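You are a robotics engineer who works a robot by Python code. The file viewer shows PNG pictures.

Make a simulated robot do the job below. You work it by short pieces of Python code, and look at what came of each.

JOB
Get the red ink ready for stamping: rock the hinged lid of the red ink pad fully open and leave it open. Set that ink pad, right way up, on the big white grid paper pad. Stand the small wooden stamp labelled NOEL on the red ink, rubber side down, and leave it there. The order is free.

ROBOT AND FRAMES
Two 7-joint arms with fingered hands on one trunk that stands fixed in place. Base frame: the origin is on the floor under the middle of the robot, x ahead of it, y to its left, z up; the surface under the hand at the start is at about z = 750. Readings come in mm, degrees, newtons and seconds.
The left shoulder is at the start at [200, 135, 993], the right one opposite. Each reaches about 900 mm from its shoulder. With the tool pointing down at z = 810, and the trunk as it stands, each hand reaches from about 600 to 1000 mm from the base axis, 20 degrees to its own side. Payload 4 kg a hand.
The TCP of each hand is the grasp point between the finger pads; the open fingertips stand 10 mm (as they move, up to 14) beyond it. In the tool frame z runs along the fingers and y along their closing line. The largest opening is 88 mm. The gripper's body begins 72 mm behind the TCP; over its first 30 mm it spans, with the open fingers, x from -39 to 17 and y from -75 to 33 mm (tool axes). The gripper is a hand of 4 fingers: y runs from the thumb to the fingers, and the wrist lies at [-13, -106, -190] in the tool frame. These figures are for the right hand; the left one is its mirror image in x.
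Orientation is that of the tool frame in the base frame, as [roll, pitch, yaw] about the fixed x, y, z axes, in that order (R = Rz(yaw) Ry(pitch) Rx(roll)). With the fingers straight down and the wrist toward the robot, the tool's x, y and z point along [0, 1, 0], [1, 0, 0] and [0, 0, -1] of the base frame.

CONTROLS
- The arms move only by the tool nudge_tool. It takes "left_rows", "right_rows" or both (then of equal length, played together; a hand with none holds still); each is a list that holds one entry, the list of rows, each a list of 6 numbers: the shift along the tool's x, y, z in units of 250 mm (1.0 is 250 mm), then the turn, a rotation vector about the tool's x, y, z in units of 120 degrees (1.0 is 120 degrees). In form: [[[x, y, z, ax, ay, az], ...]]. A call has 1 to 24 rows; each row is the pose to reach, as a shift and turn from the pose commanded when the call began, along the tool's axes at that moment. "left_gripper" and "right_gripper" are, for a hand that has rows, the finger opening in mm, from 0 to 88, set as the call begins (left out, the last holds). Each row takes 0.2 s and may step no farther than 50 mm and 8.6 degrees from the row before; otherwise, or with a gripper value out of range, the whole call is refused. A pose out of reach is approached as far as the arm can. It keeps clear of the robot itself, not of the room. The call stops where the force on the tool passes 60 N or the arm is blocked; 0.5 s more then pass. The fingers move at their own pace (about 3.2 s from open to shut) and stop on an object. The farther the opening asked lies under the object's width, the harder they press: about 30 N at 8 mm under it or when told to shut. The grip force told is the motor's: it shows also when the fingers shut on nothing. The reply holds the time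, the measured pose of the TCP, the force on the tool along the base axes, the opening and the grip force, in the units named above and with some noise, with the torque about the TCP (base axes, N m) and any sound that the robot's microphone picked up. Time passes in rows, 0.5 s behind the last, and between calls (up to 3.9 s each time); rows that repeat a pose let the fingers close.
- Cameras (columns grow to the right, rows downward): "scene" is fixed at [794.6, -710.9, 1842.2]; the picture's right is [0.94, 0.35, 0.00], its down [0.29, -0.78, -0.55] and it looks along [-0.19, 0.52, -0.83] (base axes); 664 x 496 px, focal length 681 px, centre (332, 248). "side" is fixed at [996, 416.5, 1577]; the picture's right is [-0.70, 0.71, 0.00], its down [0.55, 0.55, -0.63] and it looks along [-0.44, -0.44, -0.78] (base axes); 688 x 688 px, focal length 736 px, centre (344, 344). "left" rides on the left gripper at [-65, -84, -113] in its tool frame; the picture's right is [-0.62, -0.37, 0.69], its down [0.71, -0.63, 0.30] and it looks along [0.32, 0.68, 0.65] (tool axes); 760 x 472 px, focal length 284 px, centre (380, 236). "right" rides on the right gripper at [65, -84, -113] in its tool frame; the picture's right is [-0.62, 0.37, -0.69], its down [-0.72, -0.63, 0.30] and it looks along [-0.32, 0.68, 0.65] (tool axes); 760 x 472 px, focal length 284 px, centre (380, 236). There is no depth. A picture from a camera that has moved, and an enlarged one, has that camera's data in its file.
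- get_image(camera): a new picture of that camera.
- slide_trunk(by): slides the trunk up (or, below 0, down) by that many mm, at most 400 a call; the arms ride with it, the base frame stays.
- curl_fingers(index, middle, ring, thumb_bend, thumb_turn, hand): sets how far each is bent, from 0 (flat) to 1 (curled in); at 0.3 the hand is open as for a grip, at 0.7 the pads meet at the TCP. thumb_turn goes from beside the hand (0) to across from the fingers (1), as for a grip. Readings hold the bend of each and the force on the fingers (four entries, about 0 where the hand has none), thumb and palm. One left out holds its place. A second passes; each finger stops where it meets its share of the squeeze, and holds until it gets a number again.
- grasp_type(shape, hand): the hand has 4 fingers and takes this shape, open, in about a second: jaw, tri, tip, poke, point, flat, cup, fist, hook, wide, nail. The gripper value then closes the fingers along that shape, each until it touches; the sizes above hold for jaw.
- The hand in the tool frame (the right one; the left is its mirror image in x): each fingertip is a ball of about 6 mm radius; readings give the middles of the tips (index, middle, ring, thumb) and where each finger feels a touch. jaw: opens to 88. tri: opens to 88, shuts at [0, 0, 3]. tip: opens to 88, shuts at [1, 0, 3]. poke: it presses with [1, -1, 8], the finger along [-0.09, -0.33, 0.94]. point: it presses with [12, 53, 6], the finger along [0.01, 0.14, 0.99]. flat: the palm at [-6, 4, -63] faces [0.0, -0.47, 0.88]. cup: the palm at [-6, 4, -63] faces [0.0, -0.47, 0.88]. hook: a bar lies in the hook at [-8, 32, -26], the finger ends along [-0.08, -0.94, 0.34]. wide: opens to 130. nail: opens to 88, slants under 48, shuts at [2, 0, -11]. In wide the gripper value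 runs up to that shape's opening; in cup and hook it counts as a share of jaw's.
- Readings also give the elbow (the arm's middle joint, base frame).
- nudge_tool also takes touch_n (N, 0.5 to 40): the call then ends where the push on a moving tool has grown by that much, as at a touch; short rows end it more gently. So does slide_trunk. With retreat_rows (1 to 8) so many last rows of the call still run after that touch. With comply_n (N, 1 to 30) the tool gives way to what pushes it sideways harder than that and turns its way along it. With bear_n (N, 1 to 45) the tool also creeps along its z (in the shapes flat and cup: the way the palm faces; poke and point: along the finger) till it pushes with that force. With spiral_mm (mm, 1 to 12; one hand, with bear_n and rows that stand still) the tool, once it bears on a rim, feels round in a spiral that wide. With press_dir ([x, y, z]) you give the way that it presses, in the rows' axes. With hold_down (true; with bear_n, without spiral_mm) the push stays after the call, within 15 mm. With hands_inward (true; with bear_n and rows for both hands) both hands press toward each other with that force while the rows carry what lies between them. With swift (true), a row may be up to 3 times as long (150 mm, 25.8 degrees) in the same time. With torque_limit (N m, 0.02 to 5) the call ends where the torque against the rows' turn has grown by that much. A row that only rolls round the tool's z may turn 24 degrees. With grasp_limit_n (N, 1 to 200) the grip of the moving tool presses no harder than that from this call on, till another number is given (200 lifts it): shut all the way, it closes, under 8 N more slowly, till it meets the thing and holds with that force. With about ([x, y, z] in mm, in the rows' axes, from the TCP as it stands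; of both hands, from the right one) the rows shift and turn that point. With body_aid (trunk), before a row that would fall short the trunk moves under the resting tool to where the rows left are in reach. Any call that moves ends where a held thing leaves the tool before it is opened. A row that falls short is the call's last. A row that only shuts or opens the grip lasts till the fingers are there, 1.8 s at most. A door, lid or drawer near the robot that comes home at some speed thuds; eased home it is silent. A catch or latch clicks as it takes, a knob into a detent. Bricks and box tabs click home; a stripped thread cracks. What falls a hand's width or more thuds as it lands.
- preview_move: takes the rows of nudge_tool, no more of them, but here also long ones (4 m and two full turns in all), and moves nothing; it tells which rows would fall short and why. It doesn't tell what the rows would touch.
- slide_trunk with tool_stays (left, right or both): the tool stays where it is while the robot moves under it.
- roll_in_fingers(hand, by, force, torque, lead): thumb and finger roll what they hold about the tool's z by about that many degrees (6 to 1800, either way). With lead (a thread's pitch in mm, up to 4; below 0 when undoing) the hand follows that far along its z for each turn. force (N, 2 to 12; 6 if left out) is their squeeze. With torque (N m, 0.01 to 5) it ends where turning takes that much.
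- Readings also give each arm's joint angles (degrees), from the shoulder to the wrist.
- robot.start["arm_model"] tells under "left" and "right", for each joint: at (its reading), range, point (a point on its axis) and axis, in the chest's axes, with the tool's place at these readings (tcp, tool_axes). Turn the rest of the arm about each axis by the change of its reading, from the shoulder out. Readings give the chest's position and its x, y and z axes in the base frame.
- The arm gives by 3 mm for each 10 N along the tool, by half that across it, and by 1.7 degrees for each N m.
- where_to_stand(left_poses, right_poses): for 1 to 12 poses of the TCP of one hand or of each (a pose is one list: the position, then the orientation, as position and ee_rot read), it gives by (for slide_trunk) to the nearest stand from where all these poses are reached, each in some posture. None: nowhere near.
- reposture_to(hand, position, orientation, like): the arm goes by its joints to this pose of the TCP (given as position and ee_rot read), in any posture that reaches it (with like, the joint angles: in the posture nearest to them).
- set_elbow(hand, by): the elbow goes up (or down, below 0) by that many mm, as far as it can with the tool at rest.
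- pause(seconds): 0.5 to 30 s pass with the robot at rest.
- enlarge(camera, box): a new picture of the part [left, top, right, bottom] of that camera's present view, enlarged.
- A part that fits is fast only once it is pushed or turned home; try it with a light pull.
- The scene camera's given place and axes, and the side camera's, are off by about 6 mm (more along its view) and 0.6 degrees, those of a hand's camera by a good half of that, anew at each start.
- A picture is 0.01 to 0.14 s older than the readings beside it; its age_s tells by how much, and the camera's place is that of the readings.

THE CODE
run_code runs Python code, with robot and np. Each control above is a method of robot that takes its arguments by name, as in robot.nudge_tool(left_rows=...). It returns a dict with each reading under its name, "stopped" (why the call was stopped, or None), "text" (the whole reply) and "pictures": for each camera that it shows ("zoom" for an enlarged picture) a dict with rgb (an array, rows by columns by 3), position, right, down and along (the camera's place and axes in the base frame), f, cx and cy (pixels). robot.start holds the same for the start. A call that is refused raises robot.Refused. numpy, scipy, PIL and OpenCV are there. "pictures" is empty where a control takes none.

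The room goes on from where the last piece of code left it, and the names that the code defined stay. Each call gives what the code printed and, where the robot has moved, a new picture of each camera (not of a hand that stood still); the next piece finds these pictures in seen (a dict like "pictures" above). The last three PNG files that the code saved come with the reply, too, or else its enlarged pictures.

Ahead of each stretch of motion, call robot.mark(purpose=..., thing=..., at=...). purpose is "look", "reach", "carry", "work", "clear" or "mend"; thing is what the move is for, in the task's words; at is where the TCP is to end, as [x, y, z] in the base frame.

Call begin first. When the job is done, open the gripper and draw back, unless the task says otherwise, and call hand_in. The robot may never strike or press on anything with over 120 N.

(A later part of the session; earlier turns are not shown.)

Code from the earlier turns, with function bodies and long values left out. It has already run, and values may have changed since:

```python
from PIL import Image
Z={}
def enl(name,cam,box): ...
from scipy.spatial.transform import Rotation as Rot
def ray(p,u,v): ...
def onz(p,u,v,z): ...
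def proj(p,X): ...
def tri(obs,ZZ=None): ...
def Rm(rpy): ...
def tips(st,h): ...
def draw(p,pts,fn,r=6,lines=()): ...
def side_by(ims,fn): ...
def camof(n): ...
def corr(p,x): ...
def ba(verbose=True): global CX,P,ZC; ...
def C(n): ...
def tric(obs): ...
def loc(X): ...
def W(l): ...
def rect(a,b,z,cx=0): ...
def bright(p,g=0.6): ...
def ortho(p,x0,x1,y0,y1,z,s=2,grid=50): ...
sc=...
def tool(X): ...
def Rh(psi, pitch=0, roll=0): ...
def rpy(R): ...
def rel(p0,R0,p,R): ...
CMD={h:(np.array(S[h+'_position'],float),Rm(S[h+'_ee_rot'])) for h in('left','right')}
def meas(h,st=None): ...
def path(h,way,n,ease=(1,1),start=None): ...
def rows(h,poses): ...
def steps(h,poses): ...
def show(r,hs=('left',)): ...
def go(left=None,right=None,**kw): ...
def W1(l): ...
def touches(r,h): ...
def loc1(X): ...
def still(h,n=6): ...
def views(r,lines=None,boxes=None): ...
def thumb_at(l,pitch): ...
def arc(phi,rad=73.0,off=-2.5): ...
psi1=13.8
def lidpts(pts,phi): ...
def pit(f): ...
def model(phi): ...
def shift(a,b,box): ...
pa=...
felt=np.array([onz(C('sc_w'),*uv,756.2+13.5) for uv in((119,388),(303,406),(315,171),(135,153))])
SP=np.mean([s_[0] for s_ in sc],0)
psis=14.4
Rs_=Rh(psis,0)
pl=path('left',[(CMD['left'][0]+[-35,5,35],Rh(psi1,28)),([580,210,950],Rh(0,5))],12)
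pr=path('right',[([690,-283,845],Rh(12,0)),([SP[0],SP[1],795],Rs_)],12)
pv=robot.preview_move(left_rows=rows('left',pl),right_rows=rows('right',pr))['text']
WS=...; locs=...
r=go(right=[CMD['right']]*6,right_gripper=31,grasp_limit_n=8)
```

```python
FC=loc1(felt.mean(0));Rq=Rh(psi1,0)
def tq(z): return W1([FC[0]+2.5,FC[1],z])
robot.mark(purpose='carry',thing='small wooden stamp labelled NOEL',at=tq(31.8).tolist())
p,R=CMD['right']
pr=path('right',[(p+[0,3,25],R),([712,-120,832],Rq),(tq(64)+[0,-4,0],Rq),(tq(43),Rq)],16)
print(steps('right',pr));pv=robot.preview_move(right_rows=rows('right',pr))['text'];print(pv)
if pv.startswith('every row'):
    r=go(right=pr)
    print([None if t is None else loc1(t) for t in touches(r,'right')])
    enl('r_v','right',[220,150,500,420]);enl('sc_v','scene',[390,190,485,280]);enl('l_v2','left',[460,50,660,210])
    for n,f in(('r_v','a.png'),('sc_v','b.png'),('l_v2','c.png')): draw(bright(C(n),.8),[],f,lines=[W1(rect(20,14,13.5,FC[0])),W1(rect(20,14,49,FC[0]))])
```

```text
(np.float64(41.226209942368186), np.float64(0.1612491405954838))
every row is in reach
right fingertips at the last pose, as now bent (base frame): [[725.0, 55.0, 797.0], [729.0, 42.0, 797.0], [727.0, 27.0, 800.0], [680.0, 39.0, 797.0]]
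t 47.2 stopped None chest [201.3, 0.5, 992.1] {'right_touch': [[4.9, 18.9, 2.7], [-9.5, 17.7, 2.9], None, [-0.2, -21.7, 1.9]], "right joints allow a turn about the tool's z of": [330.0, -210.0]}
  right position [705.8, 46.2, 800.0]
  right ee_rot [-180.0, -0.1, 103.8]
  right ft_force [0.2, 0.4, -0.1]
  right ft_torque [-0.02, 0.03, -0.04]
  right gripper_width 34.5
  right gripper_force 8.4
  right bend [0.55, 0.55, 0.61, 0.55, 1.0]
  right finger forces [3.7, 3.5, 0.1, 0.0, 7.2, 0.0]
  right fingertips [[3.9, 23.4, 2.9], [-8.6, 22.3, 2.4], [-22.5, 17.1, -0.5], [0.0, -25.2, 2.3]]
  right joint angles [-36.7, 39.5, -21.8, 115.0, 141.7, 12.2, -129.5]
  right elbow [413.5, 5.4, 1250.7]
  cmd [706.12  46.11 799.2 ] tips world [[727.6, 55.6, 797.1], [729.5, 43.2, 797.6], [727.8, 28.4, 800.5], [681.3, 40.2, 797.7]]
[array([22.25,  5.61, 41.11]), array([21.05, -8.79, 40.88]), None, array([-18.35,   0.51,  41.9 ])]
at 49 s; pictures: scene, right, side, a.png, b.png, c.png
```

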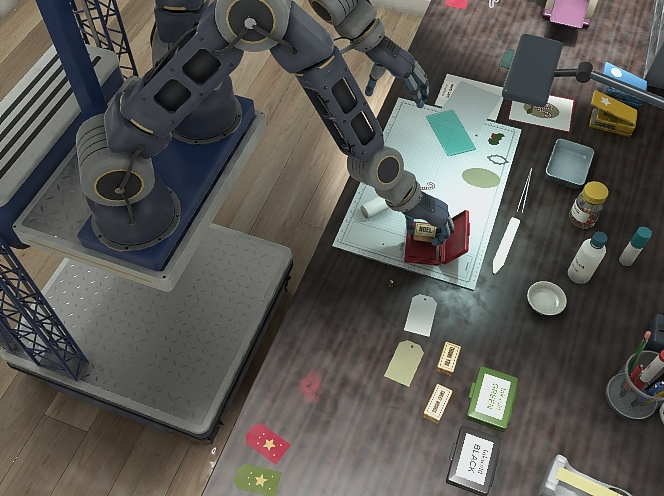

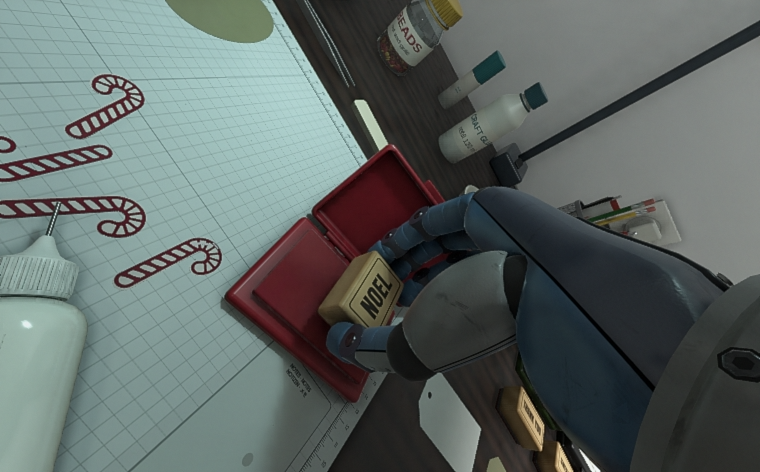

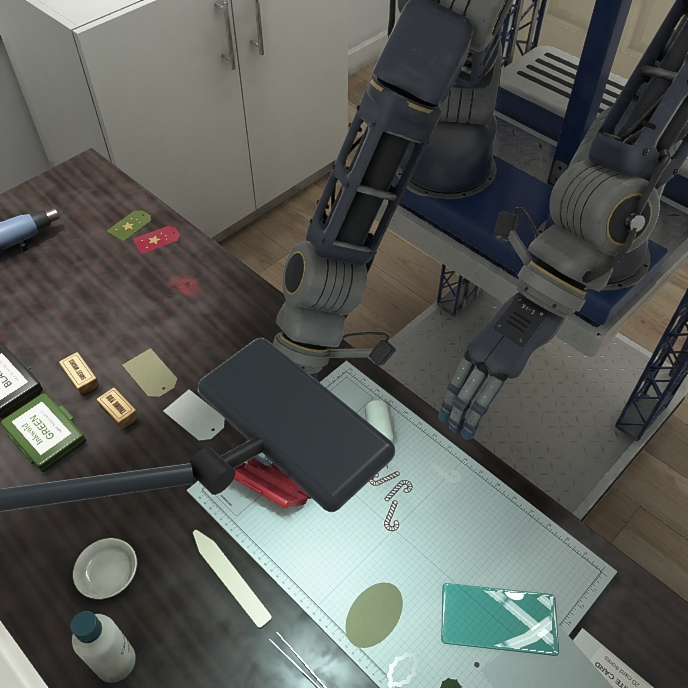

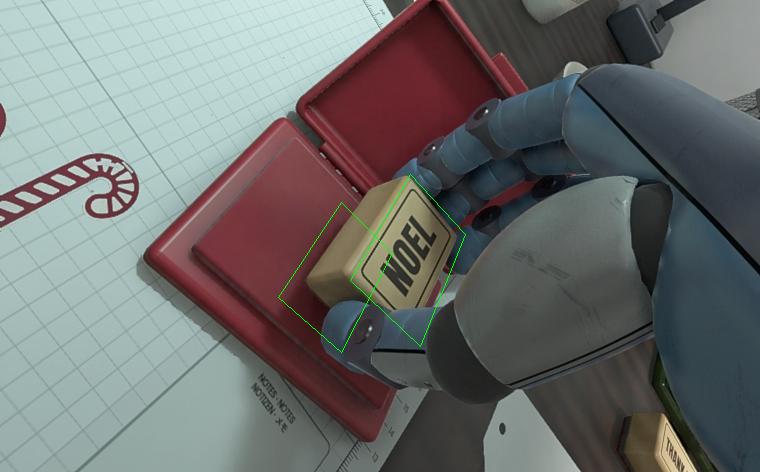

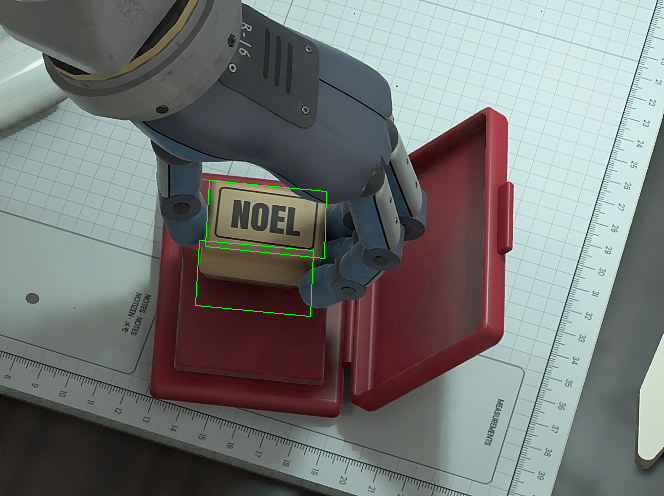

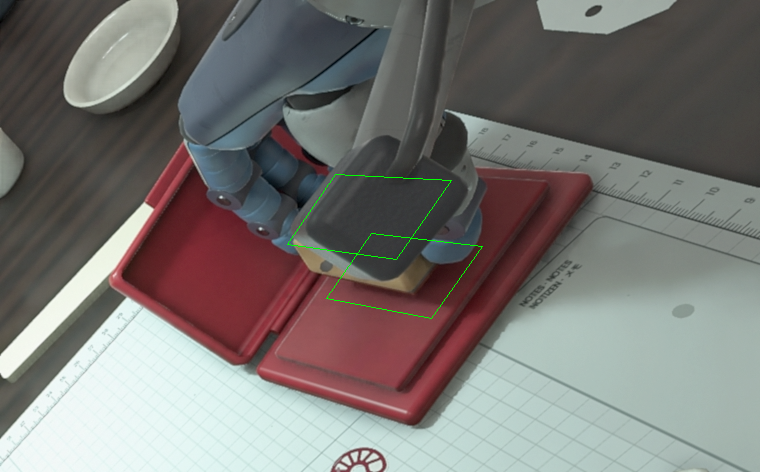

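```python
r=go(right=[(tq(z),Rq) for z in(39,36,34,32.5,31,29.5,28)],touch_n=2)
print(loc1(np.array(r['right_position'])))
enl('r_v','right',[220,150,500,420]);enl('sc_v','scene',[390,190,485,280]);enl('l_v2','left',[460,50,660,210])
for n,f in(('r_v','a.png'),('sc_v','b.png'),('l_v2','c.png')): draw(bright(C(n),.8),[],f,lines=[W1(rect(20,14,13.5,FC[0]))])
```

```text
t 52.9 stopped stopped in row 6 (right hand): the force on the tool changed by as much as was asked; the commanded pose now lies on the row's line, as far along as the tool got chest [201.2, 0.5, 992.0] {'right_touch': [[6.1, 18.1, 3.2], [-8.2, 17.8, 3.1], None, [0.3, -21.5, 2.3]], "right joints allow a turn about the tool's z of": [50.0, -210.0], 'stopped in row 6 (right hand)': "the force on the tool changed by as much as was asked; the commanded pose now lies on the row's line, as far along as the tool got"}
  right position [704.5, 45.0, 787.9]
  right ee_rot [-180.0, -0.1, 103.8]
  right ft_force [0.0, 0.5, 0.7]
  right ft_torque [0.0, -0.01, 0.01]
  right gripper_width 35.1
  right gripper_force 8.2
  right bend [0.55, 0.56, 0.61, 0.55, 1.0]
  right finger forces [3.7, 4.3, 0.0, 0.1, 7.9, 0.0]
  right fingertips [[5.8, 21.2, 3.2], [-8.6, 22.3, 2.4], [-22.5, 17.1, -0.5], [0.0, -25.2, 2.3]]
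  right joint angles [-37.8, 41.3, -23.4, 115.1, 142.6, 14.1, -129.4]
  right elbow [417.9, 17.0, 1238.3]
  cmd [704.5  45.  787.9] tips world [[723.7, 55.7, 784.7], [728.2, 42.0, 785.5], [726.5, 27.2, 788.4], [680.0, 39.0, 785.6]]
[ 1.8  -0.15 31.7 ]
at 55 s; pictures: scene, right, side, a.png, b.png, c.png
```

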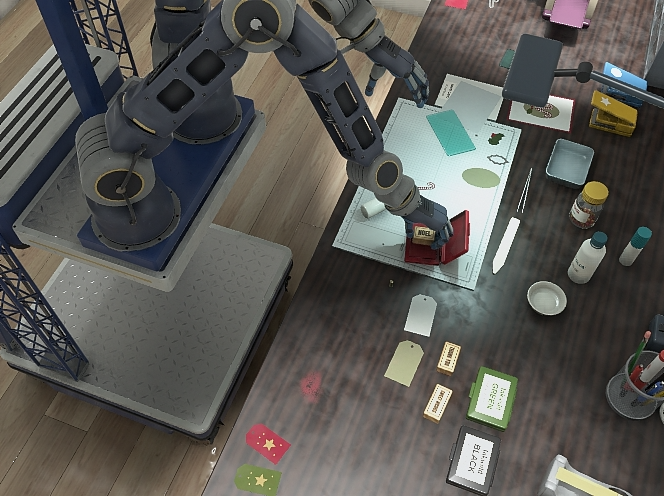

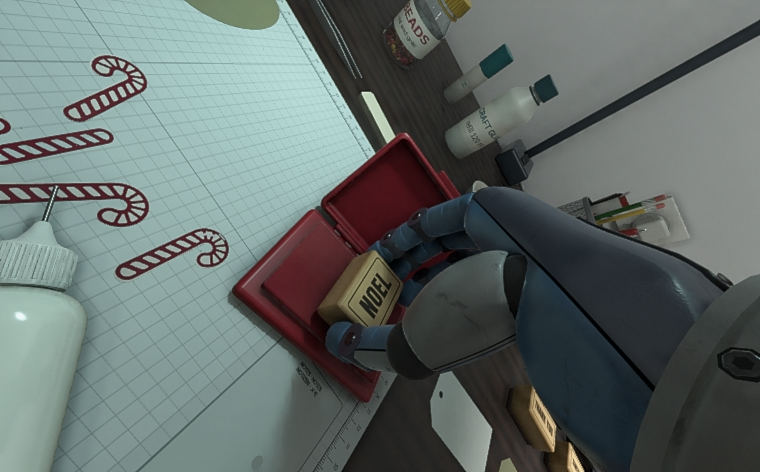

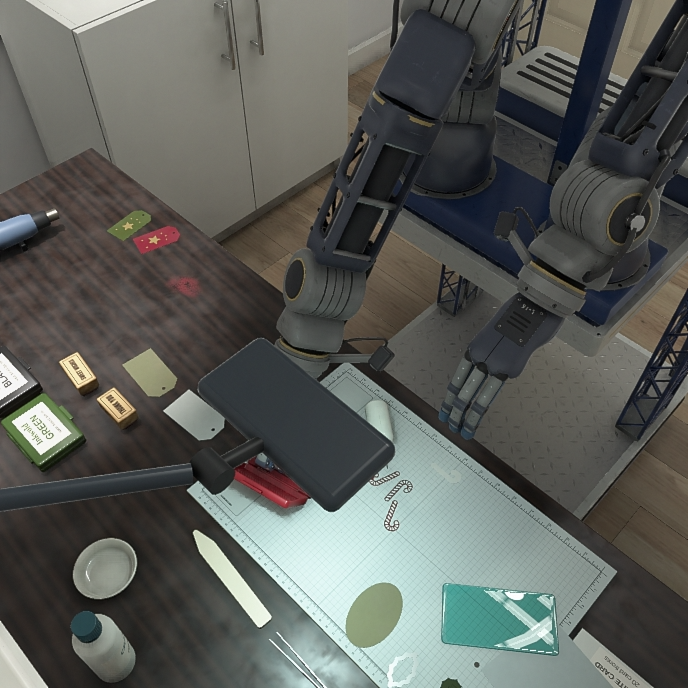

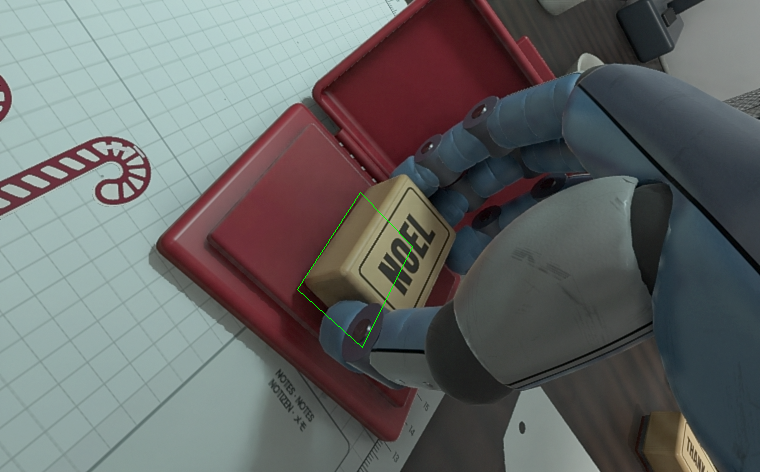

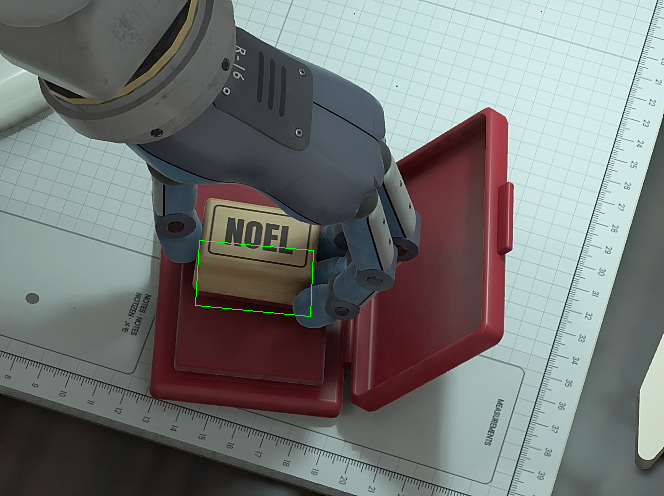

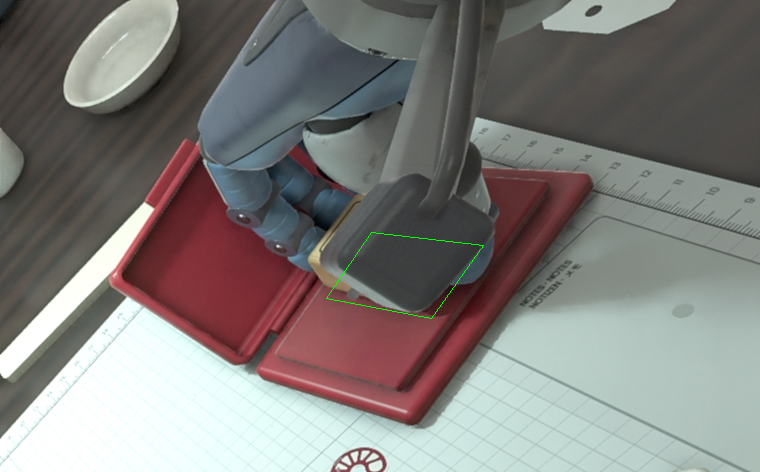

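```python
robot.mark(purpose='clear',thing='small wooden stamp labelled NOEL',at=[640,-200,910])
p,R=CMD['right']
hold=[(p,R)]*4
pa=hold+path('right',[(p+[0,-1,20],R),(p+[-2,-6,42],R)],4,ease=(1,0),start=hold[-1])
pb=path('right',[(p+[-15,-55,85],Rh(11,1)),([640,-200,910],Rh(3,3))],9,ease=(0,1),start=pa[-1])
print(steps('right',pa+pb));pv=robot.preview_move(right_rows=rows('right',pa+pb))['text'];print(pv)
if pv.startswith('every row'):
    r=go(right=pa,right_gripper=55)
    if not r['stopped'] and r['right_gripper_width']>48:
        r=go(right=pb,right_gripper=88)
enl('sc_w','scene',[398,200,482,272]);enl('l_v2','left',[460,50,660,210]);enl('sc_mid2','scene',[290,130,600,430])
for n,f in(('sc_w','a.png'),('l_v2','b.png')): draw(bright(C(n),.8),[],f)
side_by([Image.fromarray(Z['sc_mid']['rgb']),Image.fromarray(Z['sc_mid2']['rgb'])],'c.png')
print('base',shift(Z['sc_open'],Z['sc_w'],(75,390,150,445)),'lid',shift(Z['sc_open'],Z['sc_w'],(490,320,550,380)))
```

```text
(np.float64(34.52503176545534), np.float64(1.482005023365044))
every row is in reach
right fingertips at the last pose, as now bent (base frame): [[663.0, -193.0, 908.0], [663.0, -207.0, 909.0], [659.0, -221.0, 912.0], [615.0, -201.0, 907.0]]
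t 59.0 stopped None chest [201.2, 0.5, 992.1] {"right joints allow a turn about the tool's z of": [340.0, -20.0]}
  right position [703.8, 41.3, 831.4]
  right ee_rot [179.9, -0.1, 103.8]
  right ft_force [0.2, 0.3, 0.9]
  right ft_torque [0.01, -0.02, -0.03]
  right gripper_width 55.5
  right gripper_force 0.1
  right bend [0.45, 0.45, 0.45, 0.44, 0.99]
  right finger forces [0.0, 0.0, 0.0, 0.0, 0.0, 0.1]
  right fingertips [[5.0, 34.4, 2.7], [-9.1, 32.5, 2.8], [-23.3, 33.5, 1.1], [0.1, -33.5, 3.8]]
  right joint angles [-33.6, 34.1, -18.3, 115.8, 136.1, 8.0, -126.7]
  right elbow [399.1, -15.9, 1273.8]
  cmd [702.5  39.  829.9] tips world [[736.0, 54.4, 828.8], [737.5, 40.2, 828.6], [741.9, 26.7, 830.3], [671.2, 33.4, 827.5]]
t 61.6 stopped None chest [201.1, 0.3, 992.0] {"right joints allow a turn about the tool's z of": [0.0, -210.0]}
  right position [642.1, -199.8, 910.3]
  right ee_rot [177.3, -0.1, 92.9]
  right ft_force [-0.2, 0.4, 1.1]
  right ft_torque [-0.01, 0.02, 0.0]
  right gripper_width 82.2
  right gripper_force 0.1
  right bend [0.31, 0.3, 0.3, 0.34, 0.97]
  right finger forces [0.0, 0.0, 0.0, 0.0, 0.1, 0.0]
  right fingertips [[4.9, 48.1, 3.3], [-9.0, 49.7, 3.6], [-22.9, 50.3, 0.0], [0.1, -50.2, 1.7]]
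  right joint angles [8.9, 13.6, -6.0, 130.8, 103.1, 12.7, -116.2]
  right elbow [320.8, -157.3, 1334.6]
  cmd [ 640. -200.  910.] tips world [[690.0, -192.5, 909.3], [692.3, -206.3, 909.0], [693.4, -220.1, 912.6], [592.1, -202.2, 906.2]]
base [-0.64  0.6 ] lid [ 0.12 -0.66]
at 64 s; pictures: scene, right, side, a.png, b.png, c.png
```

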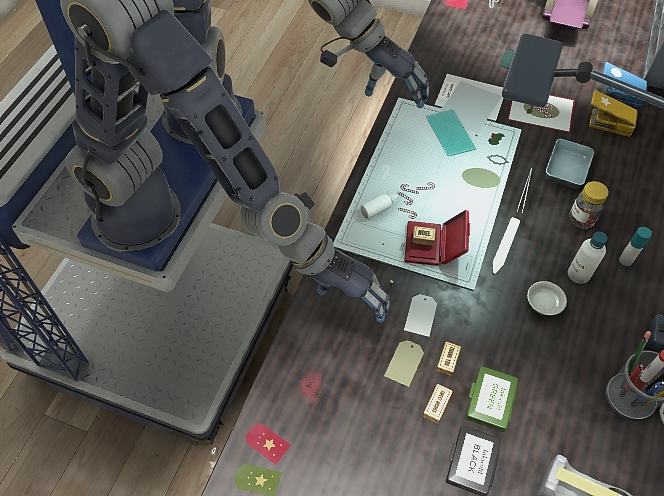

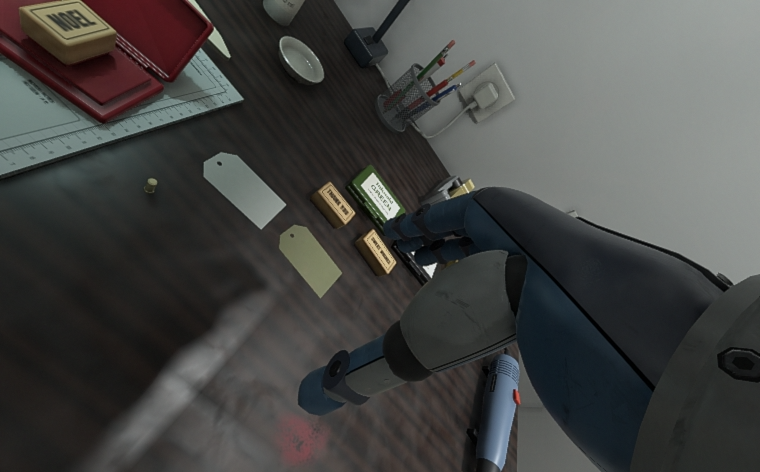

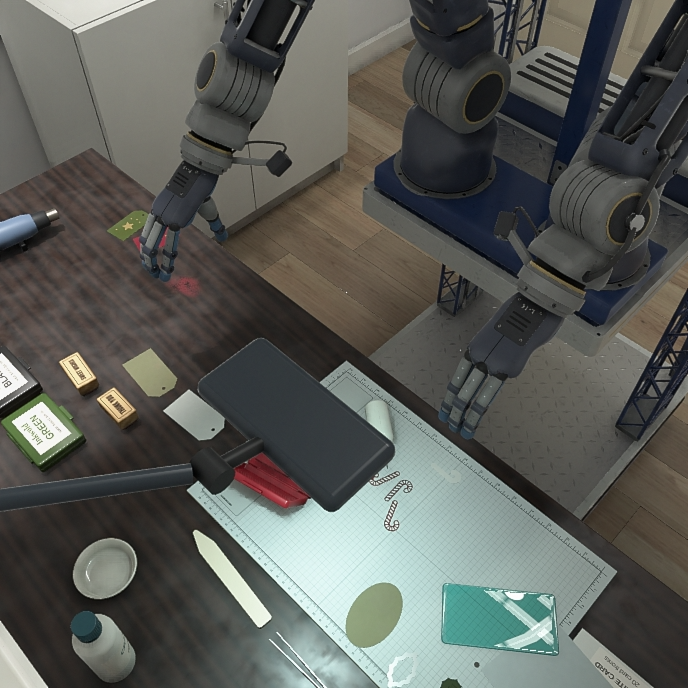

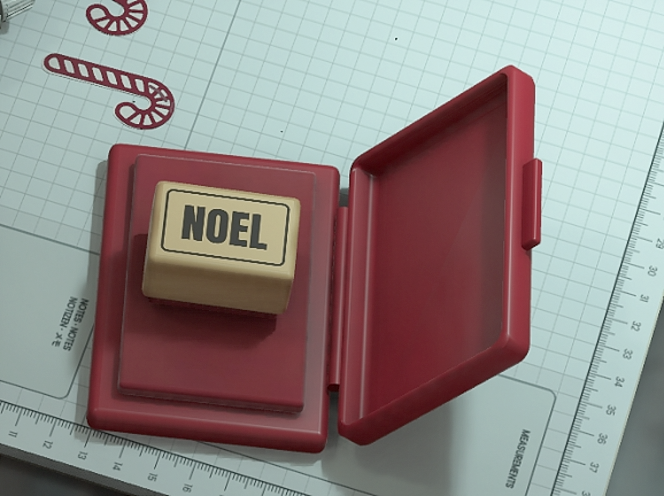

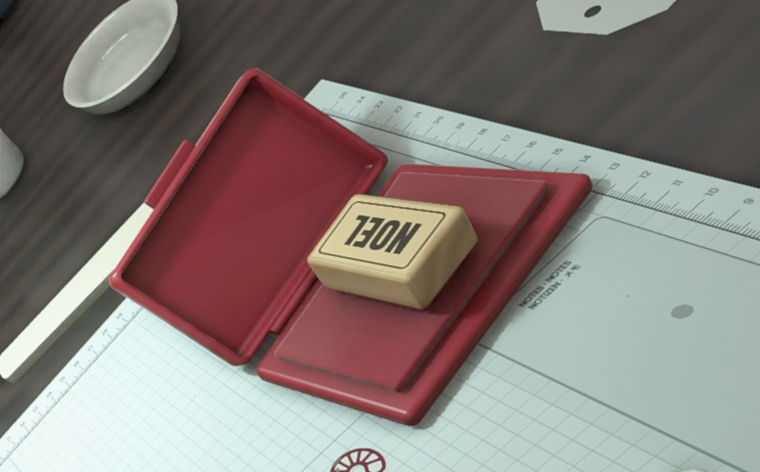

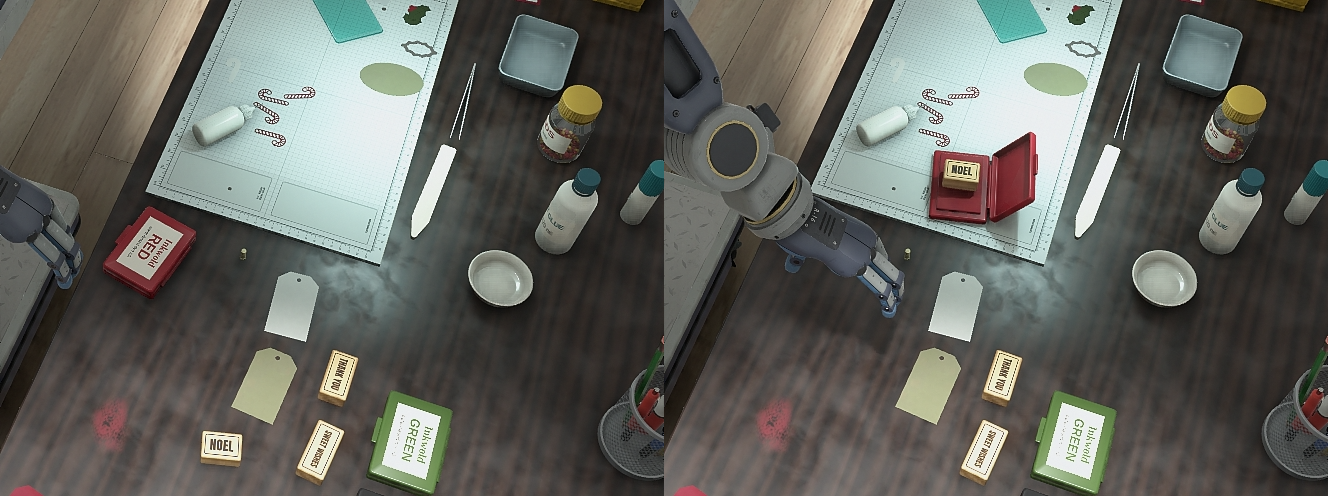

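Request:
hand_in()

```text
Handed in.
```

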